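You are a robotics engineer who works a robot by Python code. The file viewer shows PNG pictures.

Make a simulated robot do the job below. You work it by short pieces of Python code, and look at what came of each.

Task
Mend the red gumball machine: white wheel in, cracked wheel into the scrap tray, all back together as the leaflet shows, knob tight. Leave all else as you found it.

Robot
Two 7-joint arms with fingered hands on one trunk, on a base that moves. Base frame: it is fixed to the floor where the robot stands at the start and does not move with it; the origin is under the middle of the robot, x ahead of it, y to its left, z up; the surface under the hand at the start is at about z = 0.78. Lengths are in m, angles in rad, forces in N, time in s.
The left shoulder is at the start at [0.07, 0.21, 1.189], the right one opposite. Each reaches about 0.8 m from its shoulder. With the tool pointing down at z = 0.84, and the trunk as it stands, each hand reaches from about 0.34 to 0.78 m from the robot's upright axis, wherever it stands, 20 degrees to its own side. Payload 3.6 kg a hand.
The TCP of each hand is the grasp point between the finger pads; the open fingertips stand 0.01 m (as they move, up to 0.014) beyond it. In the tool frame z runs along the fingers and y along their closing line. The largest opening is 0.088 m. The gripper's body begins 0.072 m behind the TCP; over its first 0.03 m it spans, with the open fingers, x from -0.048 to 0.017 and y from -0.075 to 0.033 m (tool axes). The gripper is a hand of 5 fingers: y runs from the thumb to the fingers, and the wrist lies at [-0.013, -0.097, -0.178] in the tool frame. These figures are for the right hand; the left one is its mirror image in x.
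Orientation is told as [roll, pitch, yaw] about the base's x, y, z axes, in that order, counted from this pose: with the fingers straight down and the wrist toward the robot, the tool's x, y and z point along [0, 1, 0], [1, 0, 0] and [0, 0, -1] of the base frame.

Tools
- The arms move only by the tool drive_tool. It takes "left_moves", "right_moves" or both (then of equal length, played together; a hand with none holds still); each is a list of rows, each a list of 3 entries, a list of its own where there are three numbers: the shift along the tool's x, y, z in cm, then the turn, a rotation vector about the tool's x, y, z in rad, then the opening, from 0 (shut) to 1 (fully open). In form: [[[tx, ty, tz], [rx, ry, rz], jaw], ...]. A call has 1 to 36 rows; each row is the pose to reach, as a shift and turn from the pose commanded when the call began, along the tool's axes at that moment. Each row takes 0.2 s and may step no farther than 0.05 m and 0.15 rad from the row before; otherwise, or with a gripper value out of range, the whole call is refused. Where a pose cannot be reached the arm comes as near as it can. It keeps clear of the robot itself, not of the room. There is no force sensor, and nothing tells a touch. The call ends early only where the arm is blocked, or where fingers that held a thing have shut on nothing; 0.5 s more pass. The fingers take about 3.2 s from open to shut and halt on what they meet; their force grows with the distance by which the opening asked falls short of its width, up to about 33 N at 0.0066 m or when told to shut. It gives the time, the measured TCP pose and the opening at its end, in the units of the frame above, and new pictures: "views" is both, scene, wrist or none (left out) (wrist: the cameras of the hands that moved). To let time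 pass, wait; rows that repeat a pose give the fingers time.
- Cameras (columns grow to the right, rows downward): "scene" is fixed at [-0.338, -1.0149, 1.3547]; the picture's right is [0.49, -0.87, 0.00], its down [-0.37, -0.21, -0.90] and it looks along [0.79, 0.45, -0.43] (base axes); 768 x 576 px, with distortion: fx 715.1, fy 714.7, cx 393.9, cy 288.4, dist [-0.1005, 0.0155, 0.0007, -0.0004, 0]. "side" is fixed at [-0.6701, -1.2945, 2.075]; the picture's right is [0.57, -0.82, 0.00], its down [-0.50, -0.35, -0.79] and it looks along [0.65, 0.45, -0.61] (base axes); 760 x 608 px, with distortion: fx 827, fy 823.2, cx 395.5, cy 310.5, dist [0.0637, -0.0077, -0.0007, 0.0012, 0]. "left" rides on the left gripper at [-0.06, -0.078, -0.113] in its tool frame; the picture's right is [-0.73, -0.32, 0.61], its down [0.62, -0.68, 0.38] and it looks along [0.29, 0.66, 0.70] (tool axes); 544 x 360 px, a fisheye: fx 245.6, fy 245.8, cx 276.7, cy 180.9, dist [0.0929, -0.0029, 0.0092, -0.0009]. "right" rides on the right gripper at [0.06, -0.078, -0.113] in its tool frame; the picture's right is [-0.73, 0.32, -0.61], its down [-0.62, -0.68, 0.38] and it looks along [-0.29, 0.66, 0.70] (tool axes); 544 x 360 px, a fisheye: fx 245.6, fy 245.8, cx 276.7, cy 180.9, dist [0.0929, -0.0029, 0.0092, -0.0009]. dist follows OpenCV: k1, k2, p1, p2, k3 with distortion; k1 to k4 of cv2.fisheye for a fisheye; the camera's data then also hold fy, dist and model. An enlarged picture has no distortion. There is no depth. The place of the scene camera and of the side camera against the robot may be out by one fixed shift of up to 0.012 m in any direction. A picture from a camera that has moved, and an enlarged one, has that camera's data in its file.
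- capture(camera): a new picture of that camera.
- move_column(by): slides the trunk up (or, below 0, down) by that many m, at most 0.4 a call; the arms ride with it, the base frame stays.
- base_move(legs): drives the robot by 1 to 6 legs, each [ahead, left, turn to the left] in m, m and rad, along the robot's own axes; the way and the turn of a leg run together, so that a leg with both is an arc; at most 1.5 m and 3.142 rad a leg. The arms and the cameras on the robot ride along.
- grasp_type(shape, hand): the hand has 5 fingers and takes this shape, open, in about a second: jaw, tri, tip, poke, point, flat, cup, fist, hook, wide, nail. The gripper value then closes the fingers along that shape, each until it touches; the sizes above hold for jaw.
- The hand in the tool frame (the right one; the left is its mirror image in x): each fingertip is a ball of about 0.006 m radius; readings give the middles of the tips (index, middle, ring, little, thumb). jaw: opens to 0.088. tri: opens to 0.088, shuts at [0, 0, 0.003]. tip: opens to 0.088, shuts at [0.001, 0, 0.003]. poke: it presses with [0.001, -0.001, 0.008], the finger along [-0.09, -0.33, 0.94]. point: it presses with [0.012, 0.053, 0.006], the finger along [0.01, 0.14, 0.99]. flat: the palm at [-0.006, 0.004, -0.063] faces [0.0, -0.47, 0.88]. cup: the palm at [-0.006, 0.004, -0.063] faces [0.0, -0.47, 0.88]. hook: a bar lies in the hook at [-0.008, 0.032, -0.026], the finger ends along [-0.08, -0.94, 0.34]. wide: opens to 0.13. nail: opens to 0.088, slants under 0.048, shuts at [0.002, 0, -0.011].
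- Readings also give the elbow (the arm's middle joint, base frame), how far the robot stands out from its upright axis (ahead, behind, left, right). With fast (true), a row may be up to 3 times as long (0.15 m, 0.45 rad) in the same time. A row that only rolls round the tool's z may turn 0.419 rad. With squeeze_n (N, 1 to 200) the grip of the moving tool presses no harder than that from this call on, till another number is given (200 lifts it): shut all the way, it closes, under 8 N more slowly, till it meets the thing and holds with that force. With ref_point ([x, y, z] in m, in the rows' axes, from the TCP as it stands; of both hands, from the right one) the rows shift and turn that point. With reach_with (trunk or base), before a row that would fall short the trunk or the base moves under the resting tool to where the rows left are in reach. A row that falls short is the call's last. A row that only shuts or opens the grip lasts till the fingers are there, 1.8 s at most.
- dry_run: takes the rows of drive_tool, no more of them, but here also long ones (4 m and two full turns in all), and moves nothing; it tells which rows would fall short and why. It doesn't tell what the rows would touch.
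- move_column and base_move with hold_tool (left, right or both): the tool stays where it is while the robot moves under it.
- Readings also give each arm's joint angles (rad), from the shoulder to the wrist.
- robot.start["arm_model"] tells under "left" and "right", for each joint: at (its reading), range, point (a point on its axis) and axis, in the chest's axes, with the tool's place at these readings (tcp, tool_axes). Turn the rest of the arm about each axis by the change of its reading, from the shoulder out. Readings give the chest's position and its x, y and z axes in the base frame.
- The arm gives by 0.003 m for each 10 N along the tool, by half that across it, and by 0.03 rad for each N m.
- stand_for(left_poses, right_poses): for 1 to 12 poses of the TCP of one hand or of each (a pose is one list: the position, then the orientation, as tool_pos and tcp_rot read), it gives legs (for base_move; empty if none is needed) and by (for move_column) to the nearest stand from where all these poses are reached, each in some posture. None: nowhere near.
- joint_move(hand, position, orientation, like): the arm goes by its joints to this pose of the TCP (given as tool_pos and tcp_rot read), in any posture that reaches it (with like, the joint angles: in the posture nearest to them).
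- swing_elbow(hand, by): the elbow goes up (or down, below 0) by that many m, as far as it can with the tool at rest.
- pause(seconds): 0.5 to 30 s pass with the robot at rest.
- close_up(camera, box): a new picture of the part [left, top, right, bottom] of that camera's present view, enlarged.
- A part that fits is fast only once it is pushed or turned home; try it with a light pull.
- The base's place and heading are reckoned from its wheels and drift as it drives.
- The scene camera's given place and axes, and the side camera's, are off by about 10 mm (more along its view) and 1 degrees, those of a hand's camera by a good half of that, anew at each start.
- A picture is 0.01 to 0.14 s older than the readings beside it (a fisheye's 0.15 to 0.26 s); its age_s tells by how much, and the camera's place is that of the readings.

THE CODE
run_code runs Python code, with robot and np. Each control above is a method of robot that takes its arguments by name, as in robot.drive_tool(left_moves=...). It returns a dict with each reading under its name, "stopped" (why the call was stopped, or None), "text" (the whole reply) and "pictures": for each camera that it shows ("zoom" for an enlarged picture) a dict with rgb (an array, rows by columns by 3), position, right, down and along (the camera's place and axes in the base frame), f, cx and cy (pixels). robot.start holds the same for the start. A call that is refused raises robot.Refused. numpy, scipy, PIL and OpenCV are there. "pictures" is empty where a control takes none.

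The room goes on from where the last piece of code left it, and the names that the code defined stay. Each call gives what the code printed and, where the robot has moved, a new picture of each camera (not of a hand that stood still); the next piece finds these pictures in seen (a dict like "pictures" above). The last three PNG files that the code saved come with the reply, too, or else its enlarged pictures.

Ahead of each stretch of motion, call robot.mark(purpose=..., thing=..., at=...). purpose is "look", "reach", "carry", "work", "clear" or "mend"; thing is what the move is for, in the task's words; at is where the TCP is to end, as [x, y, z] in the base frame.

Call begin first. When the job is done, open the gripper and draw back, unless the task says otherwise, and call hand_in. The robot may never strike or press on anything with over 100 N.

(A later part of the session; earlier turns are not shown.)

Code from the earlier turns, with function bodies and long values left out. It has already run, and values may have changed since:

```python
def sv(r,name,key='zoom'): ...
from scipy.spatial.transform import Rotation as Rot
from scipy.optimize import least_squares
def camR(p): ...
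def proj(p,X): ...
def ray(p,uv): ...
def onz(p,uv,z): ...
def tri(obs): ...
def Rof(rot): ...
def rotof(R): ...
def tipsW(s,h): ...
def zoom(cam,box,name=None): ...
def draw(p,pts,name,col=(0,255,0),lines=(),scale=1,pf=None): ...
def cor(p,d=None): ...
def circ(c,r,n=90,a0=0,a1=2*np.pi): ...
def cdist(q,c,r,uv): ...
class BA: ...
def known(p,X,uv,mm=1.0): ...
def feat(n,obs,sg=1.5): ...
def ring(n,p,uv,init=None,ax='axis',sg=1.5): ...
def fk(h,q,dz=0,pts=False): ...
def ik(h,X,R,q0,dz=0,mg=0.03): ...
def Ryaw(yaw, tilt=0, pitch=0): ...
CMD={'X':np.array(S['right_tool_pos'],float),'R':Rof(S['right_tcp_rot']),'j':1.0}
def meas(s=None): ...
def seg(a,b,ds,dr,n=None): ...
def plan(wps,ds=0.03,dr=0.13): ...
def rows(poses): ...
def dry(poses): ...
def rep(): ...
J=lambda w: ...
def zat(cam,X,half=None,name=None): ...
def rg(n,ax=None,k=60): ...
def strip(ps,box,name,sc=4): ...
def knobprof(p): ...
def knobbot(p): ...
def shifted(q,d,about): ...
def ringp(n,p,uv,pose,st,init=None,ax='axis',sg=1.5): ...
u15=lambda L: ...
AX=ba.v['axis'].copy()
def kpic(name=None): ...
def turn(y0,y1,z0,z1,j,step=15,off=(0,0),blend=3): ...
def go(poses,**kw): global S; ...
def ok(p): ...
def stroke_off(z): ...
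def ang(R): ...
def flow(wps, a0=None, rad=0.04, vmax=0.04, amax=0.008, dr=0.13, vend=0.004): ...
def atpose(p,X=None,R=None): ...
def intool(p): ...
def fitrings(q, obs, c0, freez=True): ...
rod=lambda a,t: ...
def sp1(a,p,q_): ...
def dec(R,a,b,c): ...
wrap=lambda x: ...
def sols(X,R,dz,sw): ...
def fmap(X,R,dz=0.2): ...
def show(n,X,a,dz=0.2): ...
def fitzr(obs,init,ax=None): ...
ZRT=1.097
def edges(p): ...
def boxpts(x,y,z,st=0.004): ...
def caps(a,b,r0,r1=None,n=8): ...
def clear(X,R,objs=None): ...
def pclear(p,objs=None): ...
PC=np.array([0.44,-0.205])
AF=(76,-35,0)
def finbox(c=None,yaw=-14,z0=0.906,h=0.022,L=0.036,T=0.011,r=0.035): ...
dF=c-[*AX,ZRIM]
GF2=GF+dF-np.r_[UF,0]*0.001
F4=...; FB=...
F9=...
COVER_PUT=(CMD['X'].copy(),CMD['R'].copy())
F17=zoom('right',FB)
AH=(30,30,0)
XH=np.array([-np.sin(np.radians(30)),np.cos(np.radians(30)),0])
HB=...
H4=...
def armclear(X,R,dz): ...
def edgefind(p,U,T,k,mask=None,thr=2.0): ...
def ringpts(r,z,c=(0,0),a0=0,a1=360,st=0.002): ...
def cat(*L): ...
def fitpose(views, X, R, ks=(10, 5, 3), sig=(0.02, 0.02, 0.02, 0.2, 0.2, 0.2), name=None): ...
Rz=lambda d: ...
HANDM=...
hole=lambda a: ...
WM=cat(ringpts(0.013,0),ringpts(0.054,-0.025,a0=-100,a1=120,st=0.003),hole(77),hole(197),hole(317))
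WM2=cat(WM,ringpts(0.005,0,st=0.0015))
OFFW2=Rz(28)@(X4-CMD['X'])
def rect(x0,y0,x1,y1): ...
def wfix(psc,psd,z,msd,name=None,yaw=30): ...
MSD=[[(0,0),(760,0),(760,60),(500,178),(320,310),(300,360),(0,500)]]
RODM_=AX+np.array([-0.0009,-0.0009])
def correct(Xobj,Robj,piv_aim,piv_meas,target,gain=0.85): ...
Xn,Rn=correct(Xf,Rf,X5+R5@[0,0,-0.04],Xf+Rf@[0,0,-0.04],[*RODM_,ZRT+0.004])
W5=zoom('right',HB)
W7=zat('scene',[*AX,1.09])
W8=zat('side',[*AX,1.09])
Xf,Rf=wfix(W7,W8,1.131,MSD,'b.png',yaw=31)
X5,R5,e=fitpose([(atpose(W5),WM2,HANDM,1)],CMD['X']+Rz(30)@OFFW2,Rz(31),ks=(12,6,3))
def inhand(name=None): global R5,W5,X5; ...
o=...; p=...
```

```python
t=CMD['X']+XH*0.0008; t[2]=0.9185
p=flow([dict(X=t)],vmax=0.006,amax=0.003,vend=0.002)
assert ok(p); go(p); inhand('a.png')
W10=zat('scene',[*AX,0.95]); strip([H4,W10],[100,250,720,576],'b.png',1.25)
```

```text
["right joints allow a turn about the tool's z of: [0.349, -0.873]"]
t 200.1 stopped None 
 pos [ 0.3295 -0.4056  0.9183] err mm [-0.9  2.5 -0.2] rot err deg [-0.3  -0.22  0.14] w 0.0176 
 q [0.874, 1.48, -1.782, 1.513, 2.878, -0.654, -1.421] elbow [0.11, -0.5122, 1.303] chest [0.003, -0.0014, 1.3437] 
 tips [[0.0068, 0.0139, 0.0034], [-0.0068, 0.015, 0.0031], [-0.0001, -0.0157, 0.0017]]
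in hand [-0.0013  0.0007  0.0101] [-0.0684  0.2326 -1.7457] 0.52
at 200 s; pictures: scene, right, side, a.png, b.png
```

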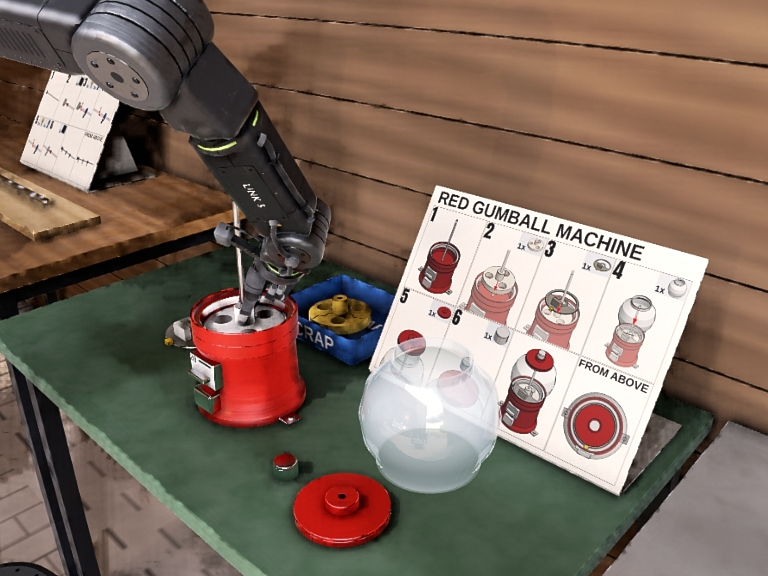

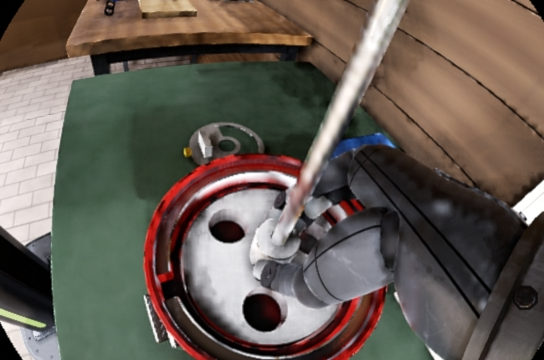

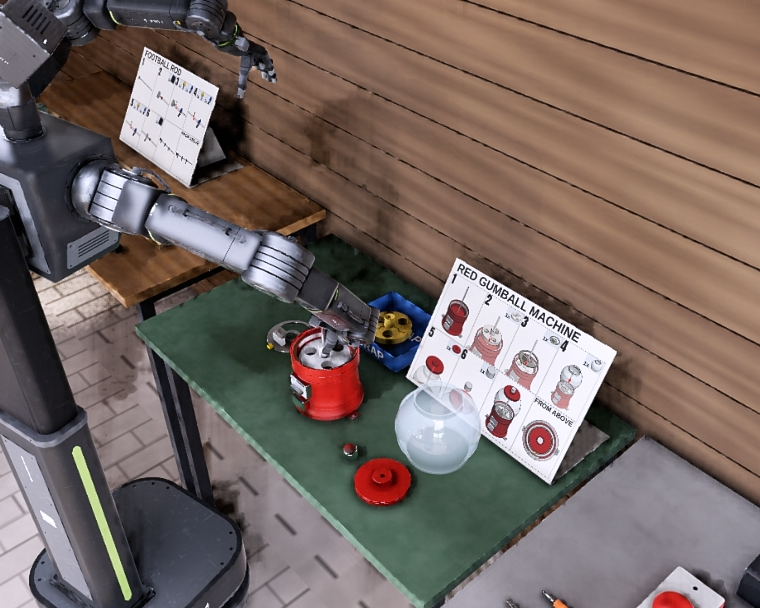

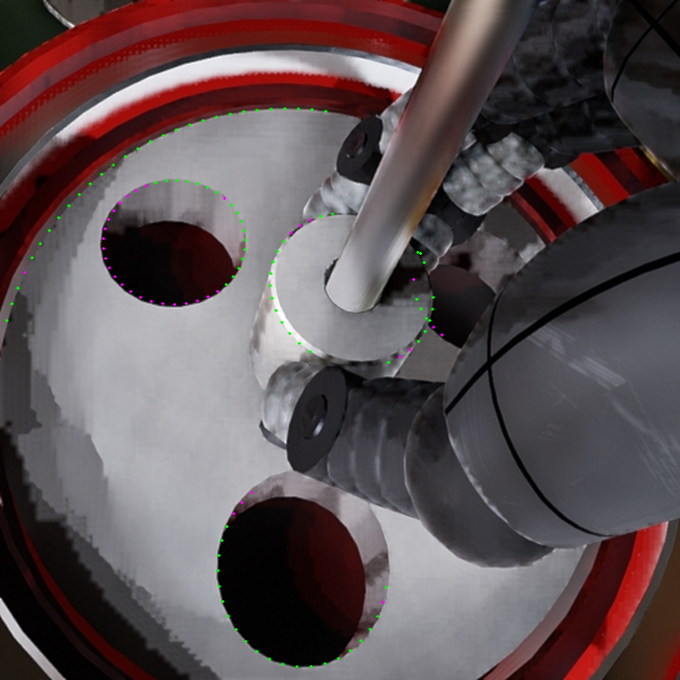

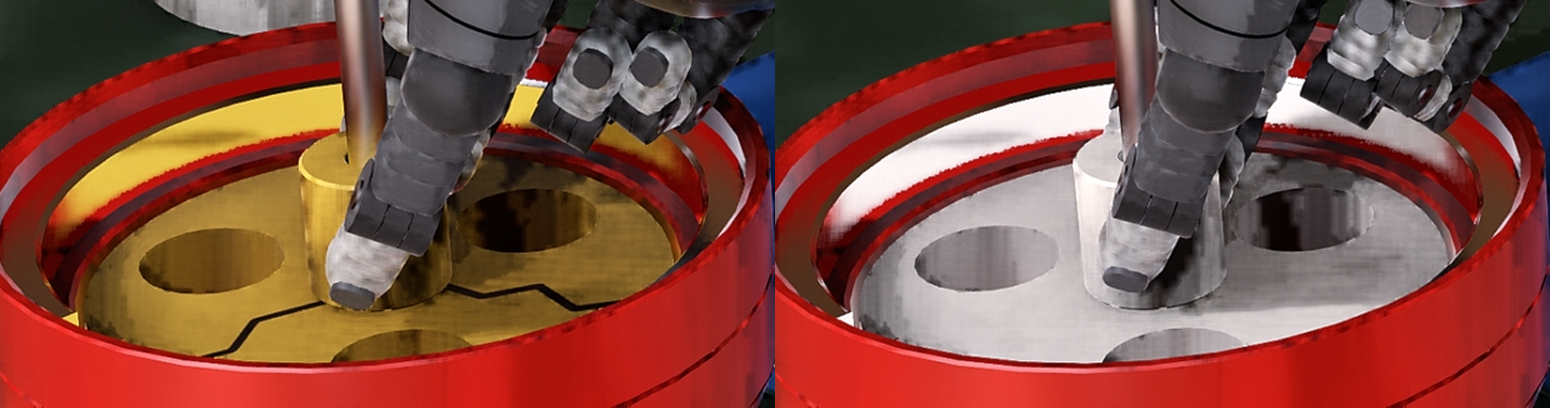

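```python
robot.mark(purpose='clear',thing='white wheel',at=(CMD['X']+[0,0,0.045]).tolist())
go(plan([dict(j=0.54,n=1)]))
S=robot.move_column(by=0.045); CMD['X']=CMD['X']+[0,0,0.045]; rep()
x=CMD['X']; cp=COVER_PUT[0]
for mid,am in (([0.40,-0.24,1.10],(60,-5,0)),([0.43,-0.25,1.10],(55,0,0))):
    p=flow([dict(X=x-XH*0.008+[0,0,0.05],a=AH,r=0.02,v=0.02),dict(X=[*(x-XH*0.008)[:2],1.16],r=0.03,v=0.025),dict(X=mid,a=am,r=0.1),dict(X=cp+[0,0,0.07],a=AF,j=0.56,r=0.025),dict(X=cp+[0,0,0.028],v=0.012)],vmax=0.035)
    print(len(p),pclear(p))
    if ok(p[:35]+[(cp,Ryaw(*AF),0.56)]): break
else: raise SystemExit
robot.mark(purpose='reach',thing='cover plate',at=cp.tolist())
go(p)
F20=zoom('right',FB,'a.png'); F21=zat('scene',[*AX,0.92],name='b.png'); F22=zat('side',[*AX,0.93],80,name='c.png')
```

```text
["right joints allow a turn about the tool's z of: [0.349, -0.873]"]
t 202.0 stopped None 
 pos [ 0.3295 -0.4068  0.9174] err mm [-0.9  1.3 -1.1] rot err deg [-0.35 -0.12  0.14] w 0.0471 
 q [0.874, 1.478, -1.785, 1.515, 2.878, -0.653, -1.422] elbow [0.11, -0.5143, 1.3047] chest [0.0019, -0.0025, 1.3428] 
 tips [[0.008, 0.0295, 0.0021], [-0.0061, 0.0298, 0.0031], [-0.0003, -0.0311, 0.0033]]
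t 203.2 stopped None 
 pos [ 0.3294 -0.4079  0.9603] err mm [-1.   0.2 -3.2] rot err deg [-0.35 -0.12  0.14] w 0.0471 
 q [0.876, 1.478, -1.785, 1.515, 2.878, -0.653, -1.422] elbow [0.1097, -0.5147, 1.3484] chest [0.0038, -0.0037, 1.3874] 
 tips [[0.008, 0.0295, 0.0021], [-0.0061, 0.0298, 0.0031], [-0.0003, -0.0311, 0.0033]]
28 {'rod': (0.0087, 'palm', 0), 'base': (0.0326, 'wrist', 27), 'globe': (0.1219, 'palm', 0)}
["right joints allow a turn about the tool's z of: [1.222, -0.873]"]
t 210.0 stopped None 
 pos [ 0.4019 -0.1976  0.8241] err mm [-0.6 -1.9 -4.8] rot err deg [-0.47 -0.24  0.15] w 0.0489 
 q [0.178, 0.827, -1.114, 1.555, -0.243, -0.152, 0.093] elbow [0.1211, -0.4203, 1.1689] chest [0.0036, -0.0023, 1.3877] 
 tips [[0.008, 0.0295, 0.0021], [-0.0069, 0.0309, 0.0028], [-0.0003, -0.0311, 0.0033]]
at 210 s; pictures: scene, right, left, side, a.png, b.png, c.png
```

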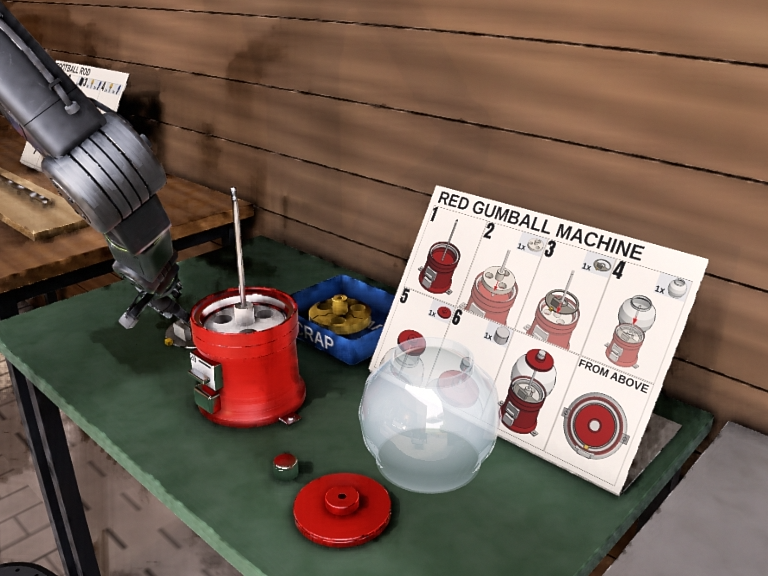

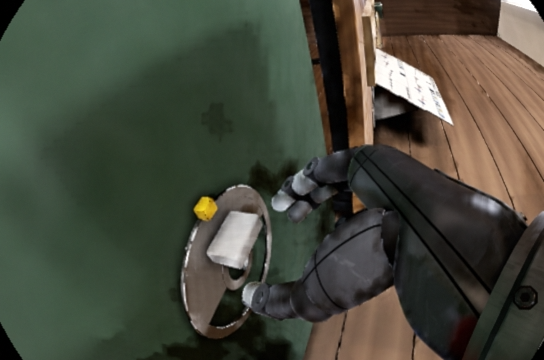

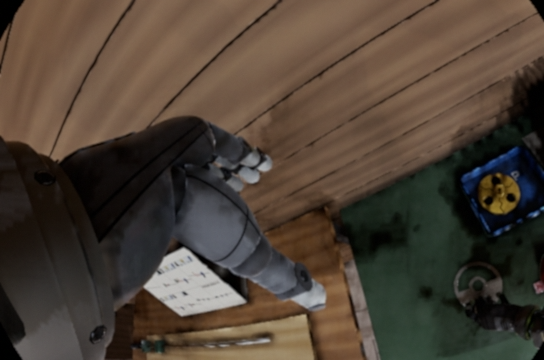

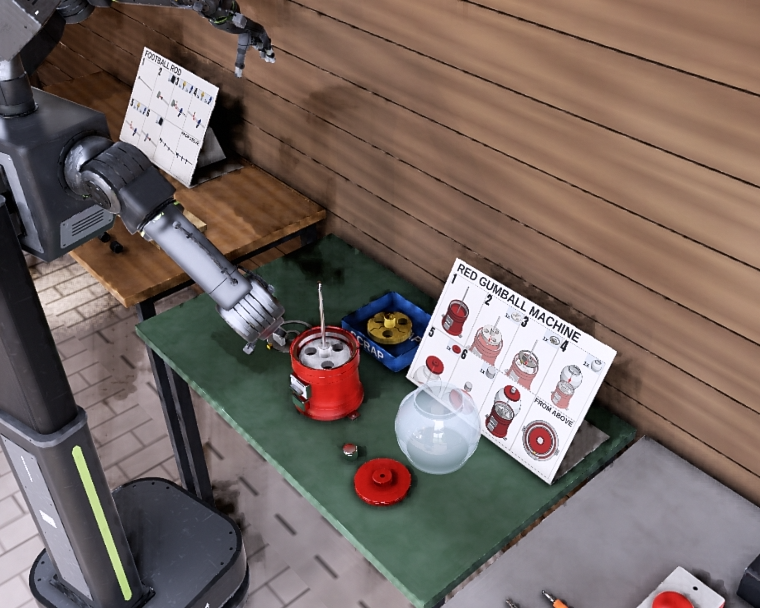

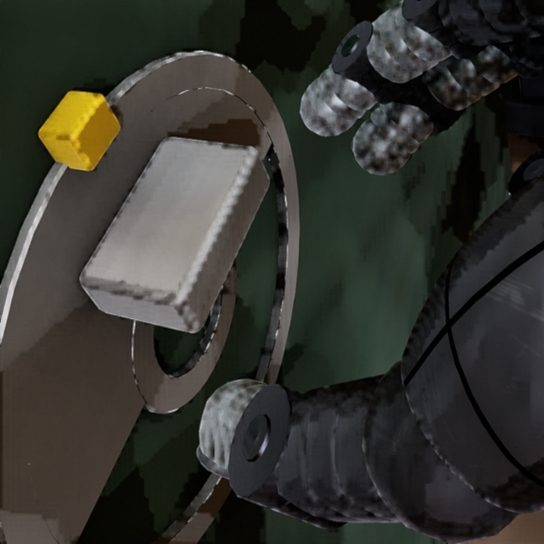

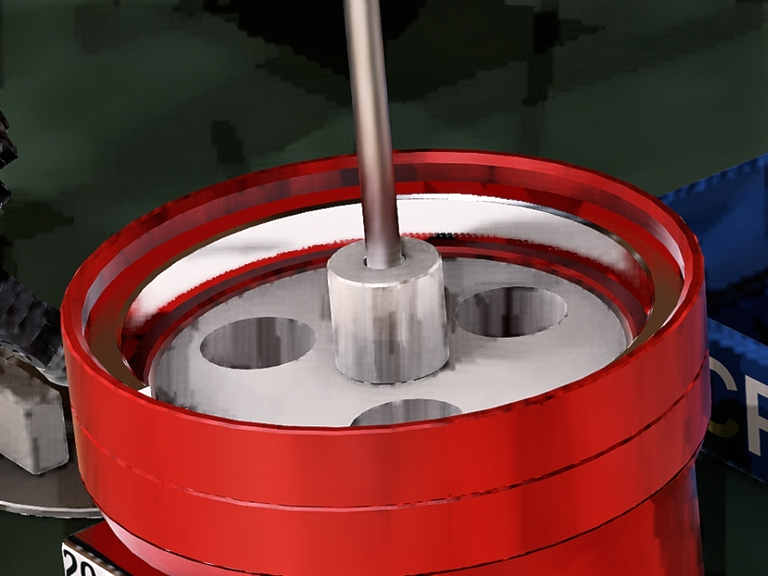

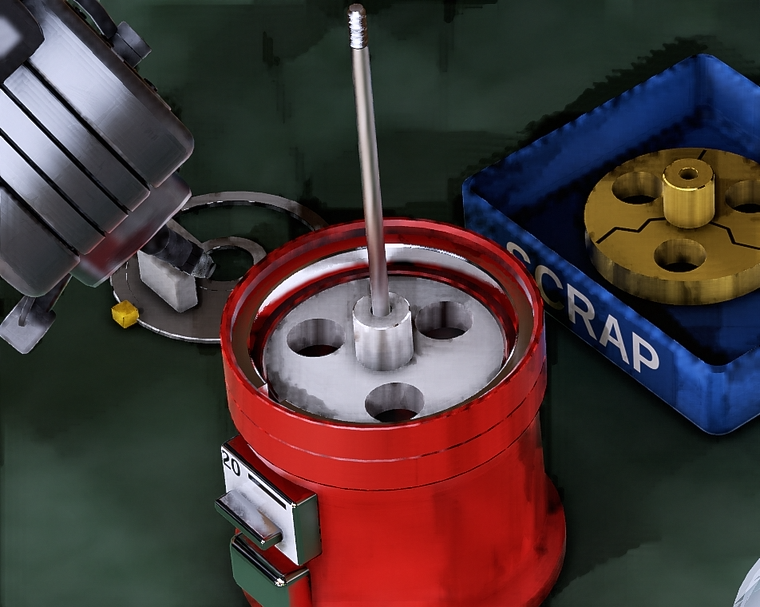

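```python
def linepts(a,b,st=0.0015,m=0.15):
    a=np.array(a,float); b=np.array(b,float); n=max(3,int(np.linalg.norm(b-a)/st)); t=np.linspace(m,1-m,n)[:,None]
    return a+(b-a)*t,np.tile((b-a)/np.linalg.norm(b-a),(n,1))
f0,f1,fl,fh=-0.0388,-0.0294,0.0172,0.0217; k0,k1,kl,kb_,kt=-0.0655,-0.0568,0.0043,-0.002,0.006
CM_H=cat(ringpts(0.0585,0,a0=-170,a1=170,st=0.003),ringpts(0.0217,0,a0=-130,a1=-20),
   linepts((f0,-fl,0),(f0,fl,0)),linepts((f0,fl,0),(f0,fl,fh)),linepts((f0,fl,fh),(f1,fl,fh)),linepts((f1,fl,fh),(f1,-fl,fh)),linepts((f1,-fl,0),(f1,-fl,fh)),linepts((f0,-fl,0),(f1,-fl,0)),
   linepts((k0,-kl,kb_),(k0,kl,kb_)),linepts((k0,kl,kb_),(k0,kl,kt)),linepts((k0,kl,kt),(k1,kl,kt)),linepts((k1,kl,kt),(k1,-kl,kt)),linepts((k0,-kl,kb_),(k1,-kl,kb_)))
FMO=[[(185,372),(380,360),(400,230),(544,130),(544,544),(300,544),(185,480)],[(295,125),(300,70),(360,0),(544,0),(544,140),(400,180),(350,170)]]
FMC=[[(215,320),(385,335),(400,230),(544,130),(544,544),(300,544),(215,420)],[(283,165),(300,70),(360,0),(544,0),(544,140),(410,215),(375,200),(340,168)]]
Rc0=Rz(-14)
def cfit(p,pose,X0,mask,name=None,R0_=None,ks=(14,8,4,3),sig=(.02,.02,.02,.2,.2,.2)):
    X,R,e=fitpose([(atpose(p,*pose),CM_H,mask,1)],X0,Rc0 if R0_ is None else R0_,ks=ks,name=name,sig=sig)
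    o=Rc0.T@(X+R@[-0.034,0,0.011]-pose[0]); print('cover',X,'fin middle from tcp',o,np.round(np.degrees(Rot.from_matrix(Rc0.T@R).as_rotvec()),2),e); return X,R,o
cc=COVER_PUT[0]+(np.array([*AX,0.906])+dF-GF2)
Xc17,Rc17,o17=cfit(F17,COVER_PUT,cc,FMO,'a.png')
Xc9,Rc9,o9=cfit(F9,(GF2+[0,0,0.035],Ryaw(*AF)),np.array([*AX,0.941])+dF,FMC,'b.png')
Xc,Rc,o=cfit(F20,(CMD['X'],CMD['R']),Xc17,FMO,'c.png',Rc17)
print('first grip',Rc0.T@(np.array([*AX,0.906])+dF+Rc0@[-0.034,0,0.011]-GF2))
```

```text
cover [ 0.4326 -0.2052  0.7899] fin middle from tcp [-0.0023 -0.0024  0.0004] [-0.48  0.75  1.  ] 0.44
cover [ 0.3259 -0.4093  0.945 ] fin middle from tcp [ 0.0003 -0.0022 -0.0024] [ 0.19  0.04 -1.65] 0.27
cover [ 0.4324 -0.2051  0.7912] fin middle from tcp [-0.0026 -0.0017 -0.0265] [-0.72  0.53 -0.07] 0.88
first grip [ 0.0015  0.0002 -0.004 ]
at 210 s; pictures: a.png, b.png, c.png
```

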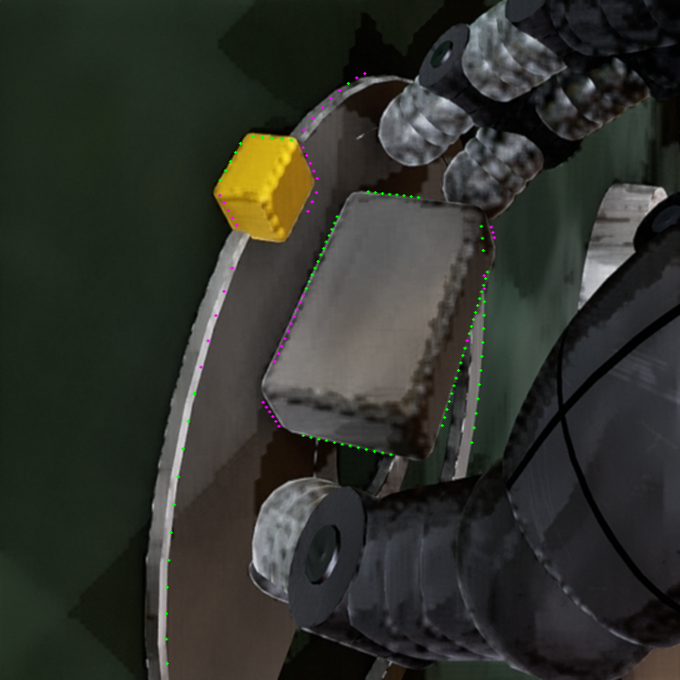

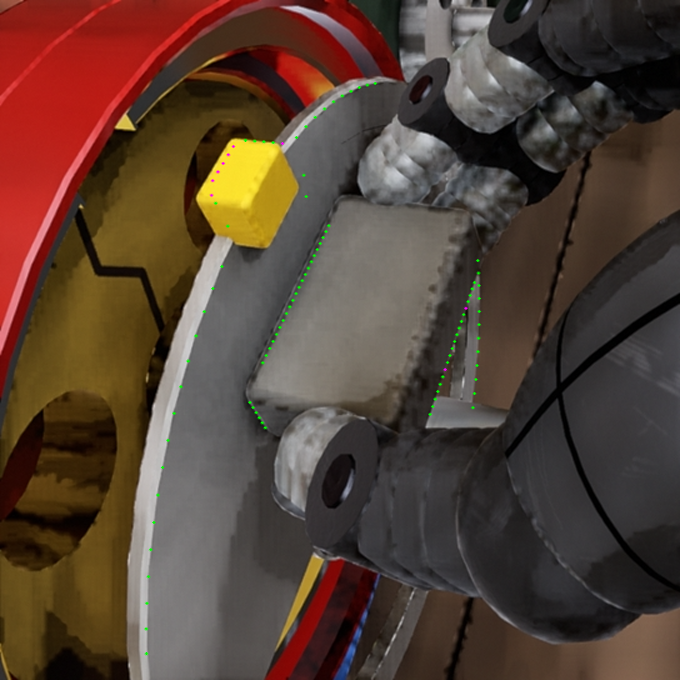

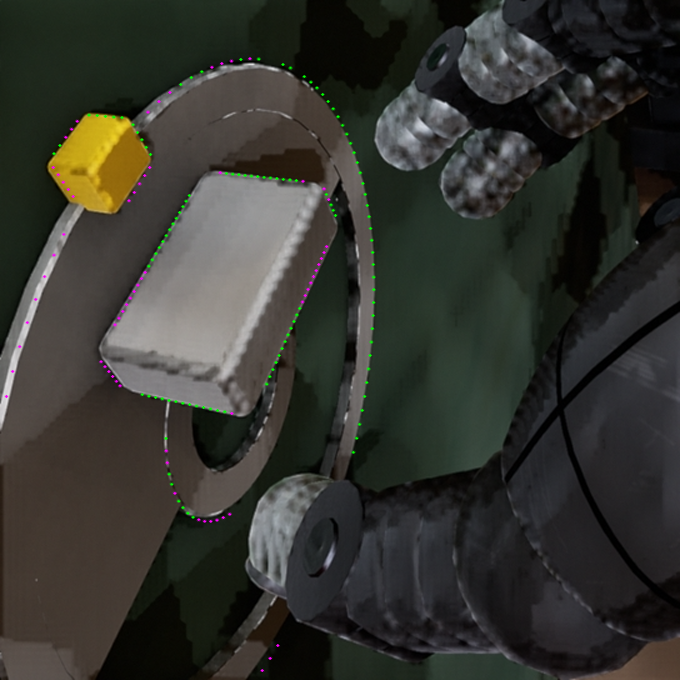

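```python
GC=Xc+Rc@[-0.034,0,0.011]-Rc0@np.array([0.0003,-0.0015,-0.0025]); print(GC,cp)
robot.mark(purpose='reach',thing='cover plate',at=GC.tolist())
p=flow([dict(X=GC+[0,0,0.013],j=0.53,r=0.006),dict(X=GC)],vmax=0.006,vend=0.003)
assert ok(p); go(p)
F23=zoom('right',FB); strip([F4,F23],[0,0,544,544],'a.png',1.4)
Xc,Rc,o=cfit(F23,(CMD['X'],CMD['R']),Xc,FMO,None,Rc)
```

```text
[ 0.3997 -0.1952  0.805 ] [ 0.4025 -0.1957  0.8009]
["right joints allow a turn about the tool's z of: [1.222, -0.873]"]
t 211.3 stopped None 
 pos [ 0.4005 -0.1976  0.8036] err mm [ 0.8 -2.4 -1.4] rot err deg [-0.47 -0.24  0.15] w 0.0479 
 q [0.138, 0.764, -1.065, 1.457, -0.283, -0.094, 0.079] elbow [0.117, -0.4032, 1.1545] chest [0.0037, -0.0022, 1.3877] 
 tips [[0.0075, 0.0291, 0.0032], [-0.0065, 0.03, 0.0035], [-0.0003, -0.0311, 0.0033]]
cover [ 0.4345 -0.2046  0.7892] fin middle from tcp [ 0.0026  0.0001 -0.0032] [-1.59  2.7  -0.59] 0.64
at 211 s; pictures: scene, right, side, a.png
```

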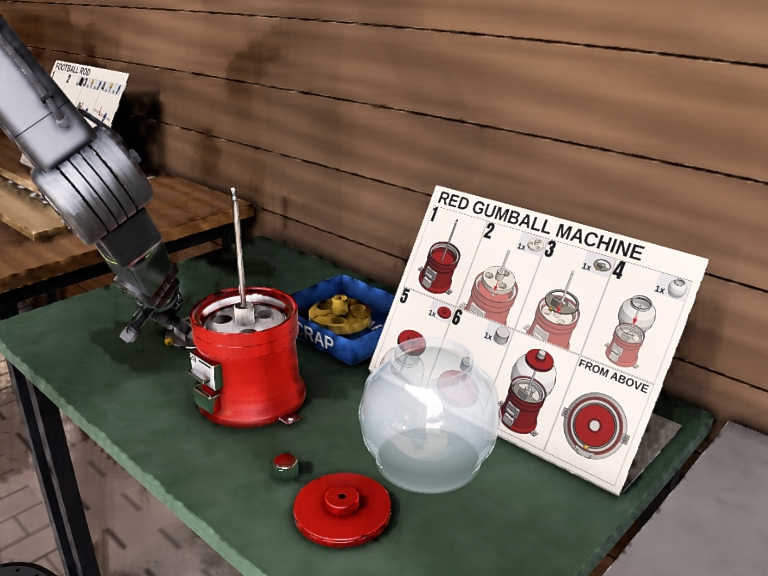

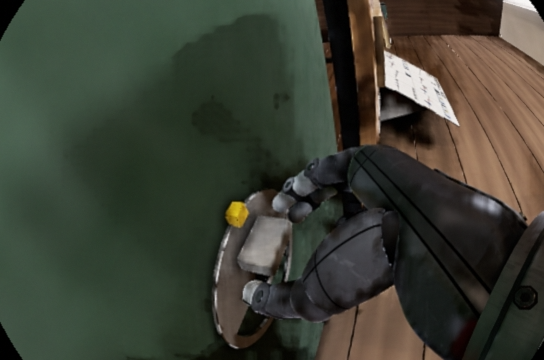

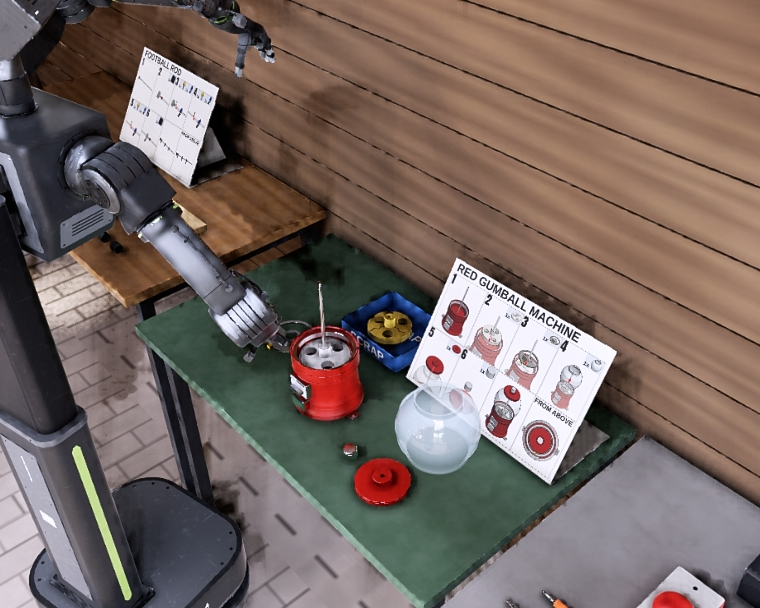

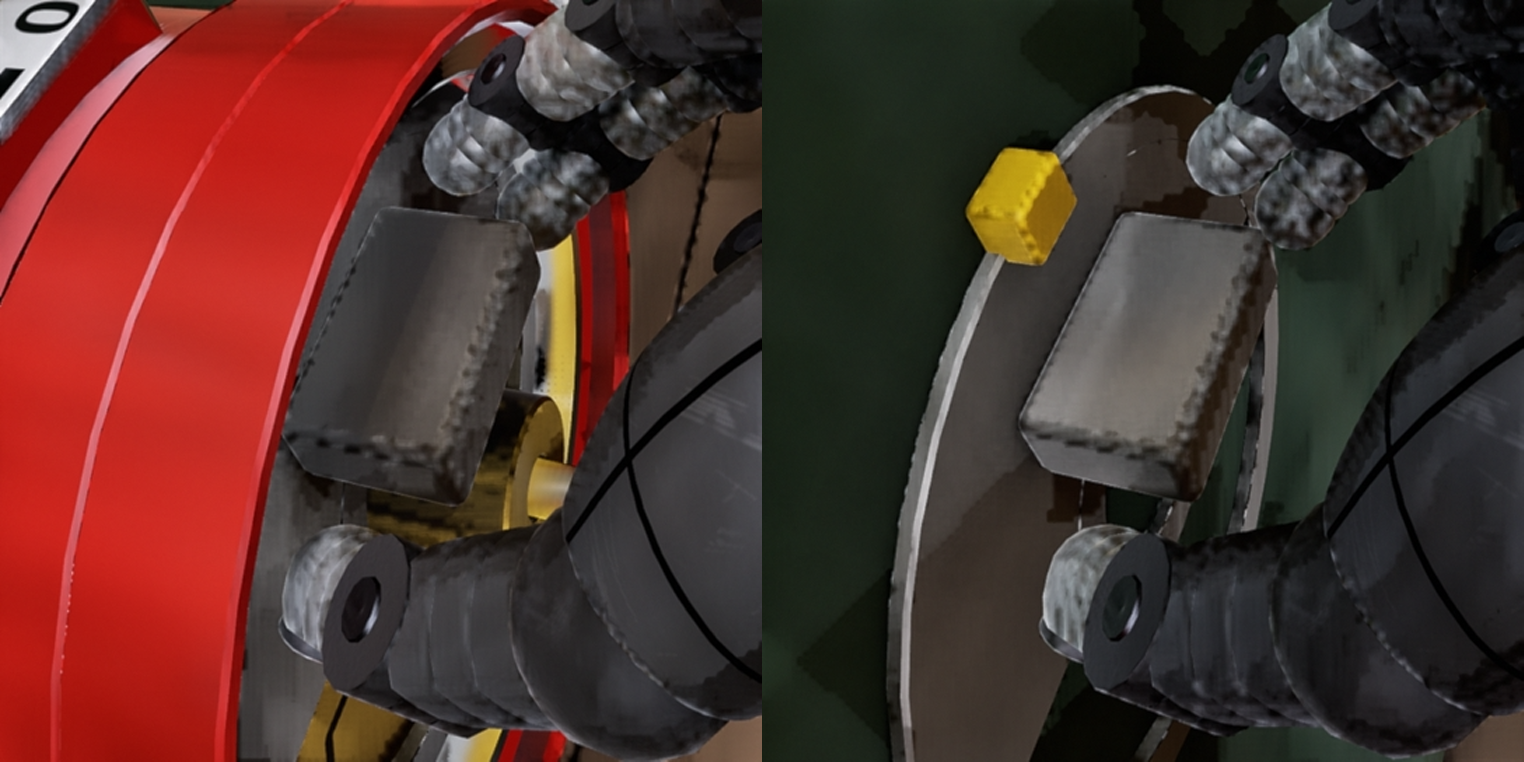

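```python
cor3=np.array([(f0,fl,0),(f0,fl,fh),(f1,fl,fh),(f1,-fl,fh),(f1,-fl,0),(f0,-fl,0)])
def cornerfit(p,pose,uv):
    q=atpose(p,*pose); uv=(np.array(uv,float)+.5)/1.4-.5
    r=least_squares(lambda v:(proj(q,pose[0]+(v+cor3-[-0.034,0,0.011])@Rc0.T)-uv).ravel(),np.zeros(3),x_scale=0.001); return r.x,np.round(r.fun,1)
print(cornerfit(F4,(GF2,Ryaw(*AF)),[(381,207),(527,222),(541,270),(460,507),(303,473),(285,433)]))
print(cornerfit(F23,(CMD['X'],CMD['R']),[(1122-762,211),(1262-762,229),(1277-762,275),(1196-762,501),(1040-762,467),(1019-762,427)]))
print(cornerfit(F17,COVER_PUT,[(1154-762,213),(1304-762,231),(1317-762,280),(1238-762,516),(1078-762,480),(1055-762,437)]))
```

```text
(array([-0.0006, -0.0007, -0.0025]), array([-0. ,  1.9,  0.6,  2.4,  0.2, -0.7,  3.3, -0.7,  0.6, -1.5, -4.6, -1. ]))
(array([ 0.0021,  0.0003, -0.0074]), array([-1.1,  1.6, -0.2, -0.2, -0.8, -2.8,  0.8, -0.2,  2.2,  0. , -1.1,  1.4]))
(array([-0.0002, -0.0012, -0.0007]), array([ 0.3,  1.8, -0.8,  0.6, -0.8, -3.3,  2.1, -0.7,  0.3, -0.6, -1.2,  2.2]))
at 211 s; pictures: none, as the robot has not moved
```

```python
GC2=CMD['X']+Rc0@np.array([0.0022,0.001,-0.0038])
robot.mark(purpose='reach',thing='cover plate',at=GC2.tolist())
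go(plan([dict(X=GC2,j=0.48,n=2)]))
F24=zoom('right',FB)
go(plan([dict(j=0,n=1)]),squeeze_n=12)
F25=zoom('right',FB); strip([F9,F24,F25],[100,0,500,544],'a.png',1.25)
b=GF2+[-0.0005,0.001,0]; x=CMD['X']
p=flow([dict(X=[x[0],x[1],b[2]+0.15],r=0.06),dict(X=b+[0.07,0.09,0.228],r=0.04),dict(X=b+[0,0,0.232],r=0.015),dict(X=b+[0,0,0.205],v=0.01)],vmax=0.028,amax=0.006)
print(len(p),pclear(p),ok(p+[(b+[0,0,0.1],Ryaw(*AF),0),(b,Ryaw(*AF),0)]))
```

```text
["right joints allow a turn about the tool's z of: [1.222, -0.873]"]
t 212.3 stopped None 
 pos [ 0.4014 -0.1954  0.7969] err mm [-0.6 -0.6 -4.3] rot err deg [-0.47 -0.24  0.15] w 0.0416 
 q [0.141, 0.745, -1.063, 1.426, -0.288, -0.082, 0.075] elbow [0.1212, -0.3979, 1.1498] chest [0.0037, -0.0022, 1.3877] 
 tips [[0.0074, 0.0279, 0.0026], [-0.0071, 0.0275, 0.0035], [0.0001, -0.0277, 0.0019]]
["right joints allow a turn about the tool's z of: [1.222, -0.873]"]
t 214.0 stopped None 
 pos [ 0.4014 -0.1954  0.797 ] err mm [-0.6 -0.6 -4.2] rot err deg [-0.47 -0.24  0.15] w 0.0299 
 q [0.143, 0.745, -1.063, 1.426, -0.288, -0.082, 0.075] elbow [0.116, -0.4004, 1.15] chest [0.0036, -0.0022, 1.3877] 
 tips [[0.0063, 0.017, 0.0029], [-0.0083, 0.0207, 0.003], [0.0003, -0.0221, 0.0016]]
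24 {'rod': (0.043, 'tips', 23), 'base': (0.0223, 'wrist', 0), 'globe': (0.2533, 'tips', 23)} True
at 214 s; pictures: scene, right, side, a.png
```

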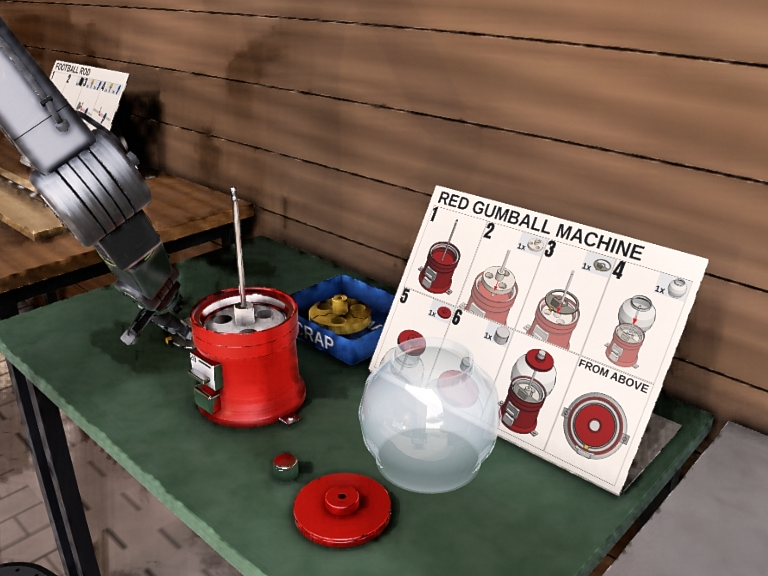

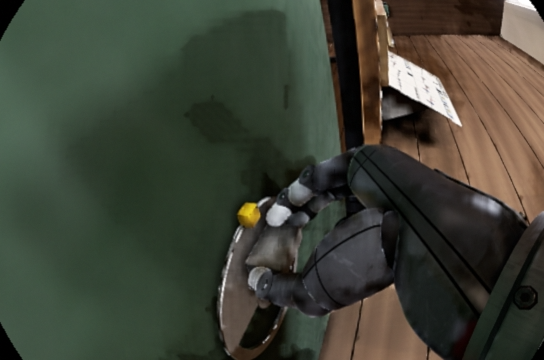

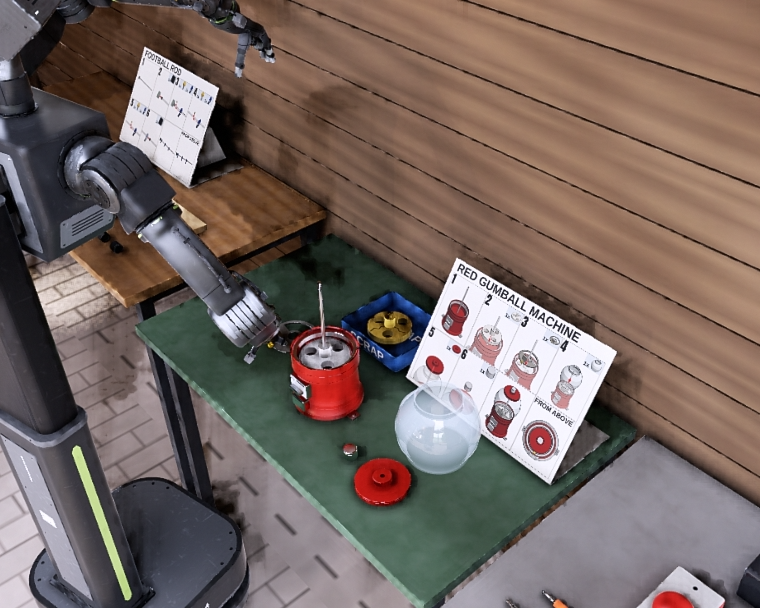

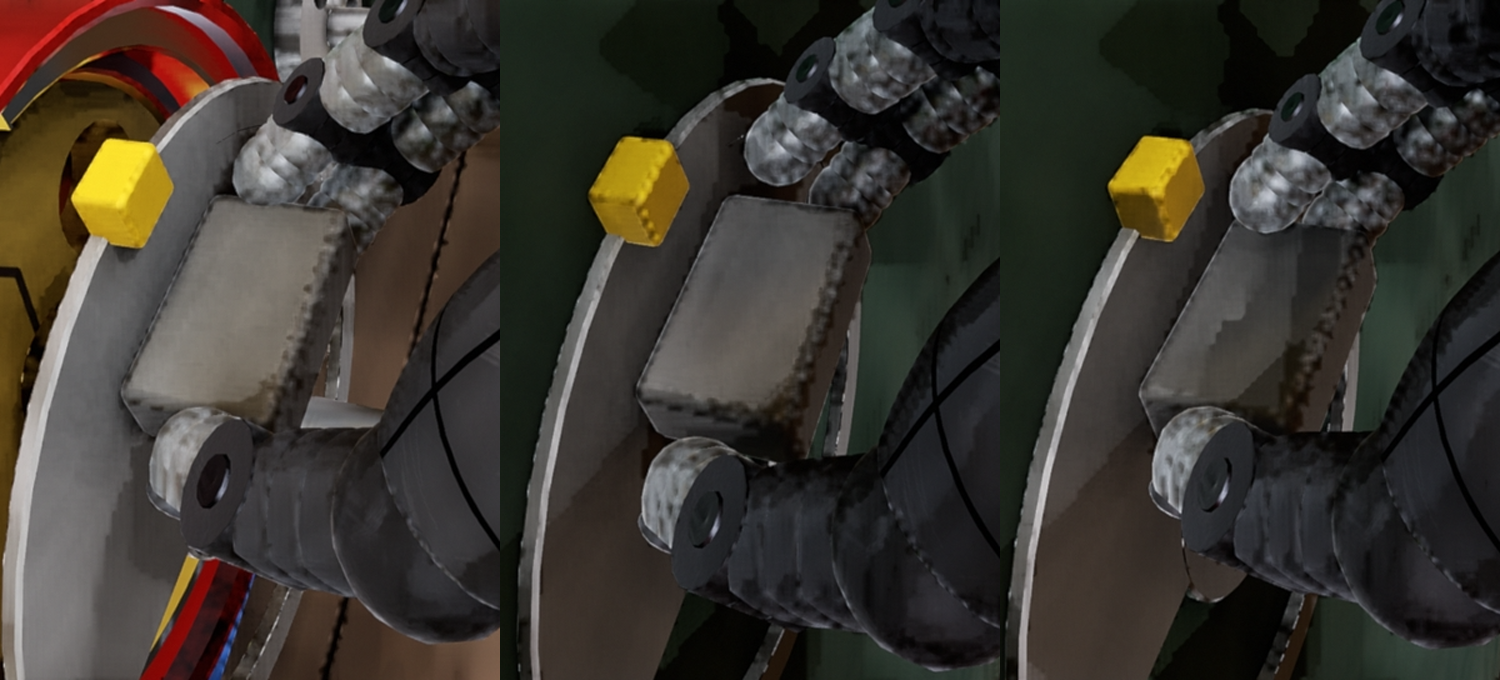

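```python
F26=zoom('right',FB)
FMC2=[[(215,320),(385,335),(400,230),(544,130),(544,544),(300,544),(215,420)],[(278,165),(300,70),(360,0),(544,0),(544,140),(410,200),(375,190),(300,192)]]
Xc,Rc,o=cfit(F26,(CMD['X'],CMD['R']),CMD['X']+Rz(-24)@np.array([0.036,-0.001,-0.012]),FMC2,'a.png',Rz(-24))
tw=CMD['X']+np.array(S['right_fingertips'])[[0,1,4]]@CMD['R'].T
print('tips in fin frame',(tw-Xc)@Rc-[-0.034,0,0])
tw=GF2+[0,0,0.035]+np.array([[0.0081,0.0207,0.0031],[-0.0066,0.0215,0.0031],[0.0007,-0.0222,0.002]])@CMD['R'].T
print('first grip',(tw-Xc9)@Rc9-[-0.034,0,0])
strip([F25,F26],[0,0,544,544],'b.png',1.4)
F27=zat('side',[*PC,0.79],name='c.png')
```

```text
cover [ 0.4318 -0.2114  0.7917] fin middle from tcp [-0.0009 -0.0044  0.0013] [-1.06 -0.25 -7.25] 0.92
tips in fin frame [[-0.0053  0.021   0.0041]
 [ 0.0062  0.0261  0.0124]
 [ 0.0038 -0.0173  0.0079]]
first grip [[-0.0058  0.0227  0.0061]
 [ 0.0062  0.0239  0.0146]
 [ 0.0008 -0.02    0.0114]]
at 214 s; pictures: a.png, b.png, c.png
```

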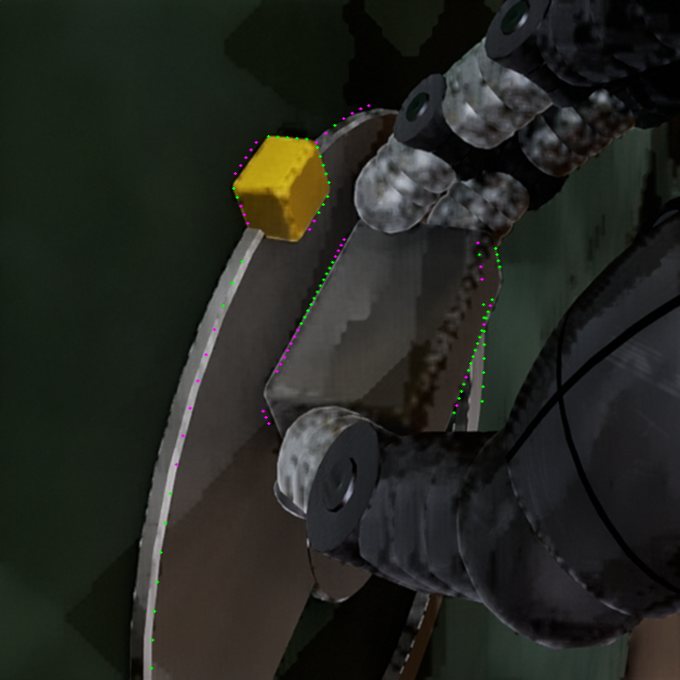

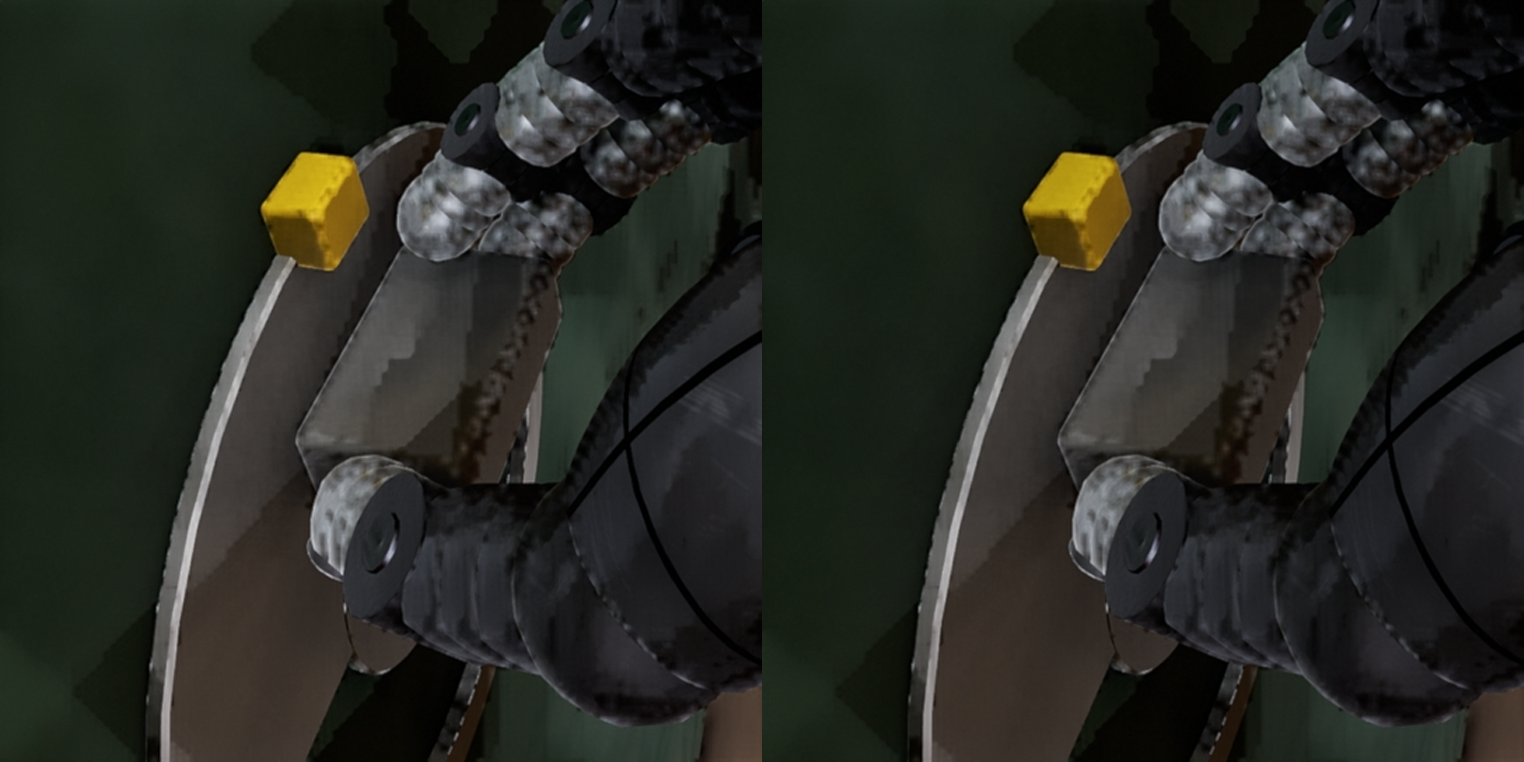

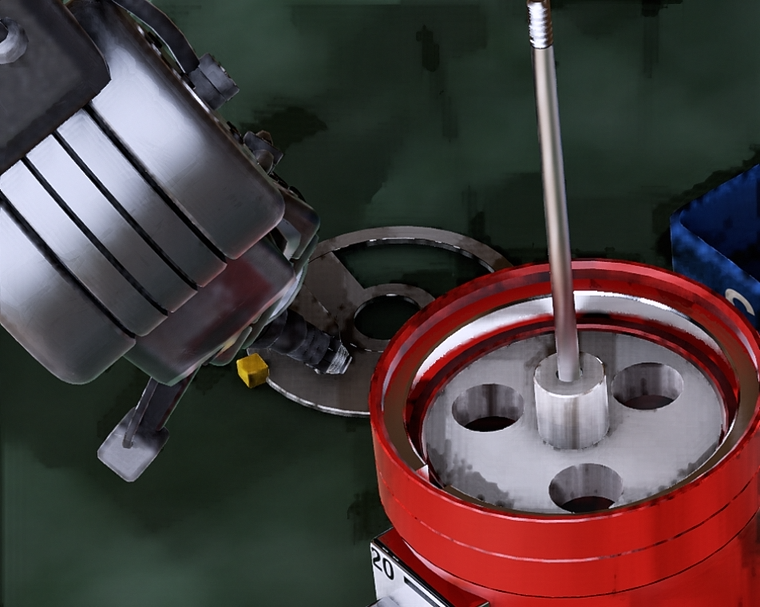

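```python
robot.mark(purpose='carry',thing='cover plate',at=GF2.tolist())
go(flow([dict(X=CMD['X']+[0,0,0.025])],vmax=0.006))
F28=zoom('right',FB); strip([F26,F28],[0,0,544,544],'b.png',1.4)
Xc,Rc,o=cfit(F28,(CMD['X'],CMD['R']),Xc+[0,0,0.025],FMC2,'a.png',Rc)
```

```text
["right joints allow a turn about the tool's z of: [1.222, -0.873]"]
t 215.5 stopped None 
 pos [ 0.4032 -0.1955  0.8236] err mm [ 1.2 -0.7 -2.6] rot err deg [-0.47 -0.24  0.15] w 0.0282 
 q [0.178, 0.822, -1.114, 1.552, -0.241, -0.154, 0.089] elbow [0.1235, -0.4174, 1.1677] chest [0.0037, -0.0023, 1.3877] 
 tips [[0.0063, 0.017, 0.0029], [-0.0086, 0.0205, 0.0044], [0.0003, -0.0221, 0.0016]]
cover [ 0.4316 -0.2114  0.8165] fin middle from tcp [-0.0011 -0.0047  0.0014] [-1.26  0.1  -6.7 ] 0.96
at 216 s; pictures: scene, right, side, b.png, a.png
```

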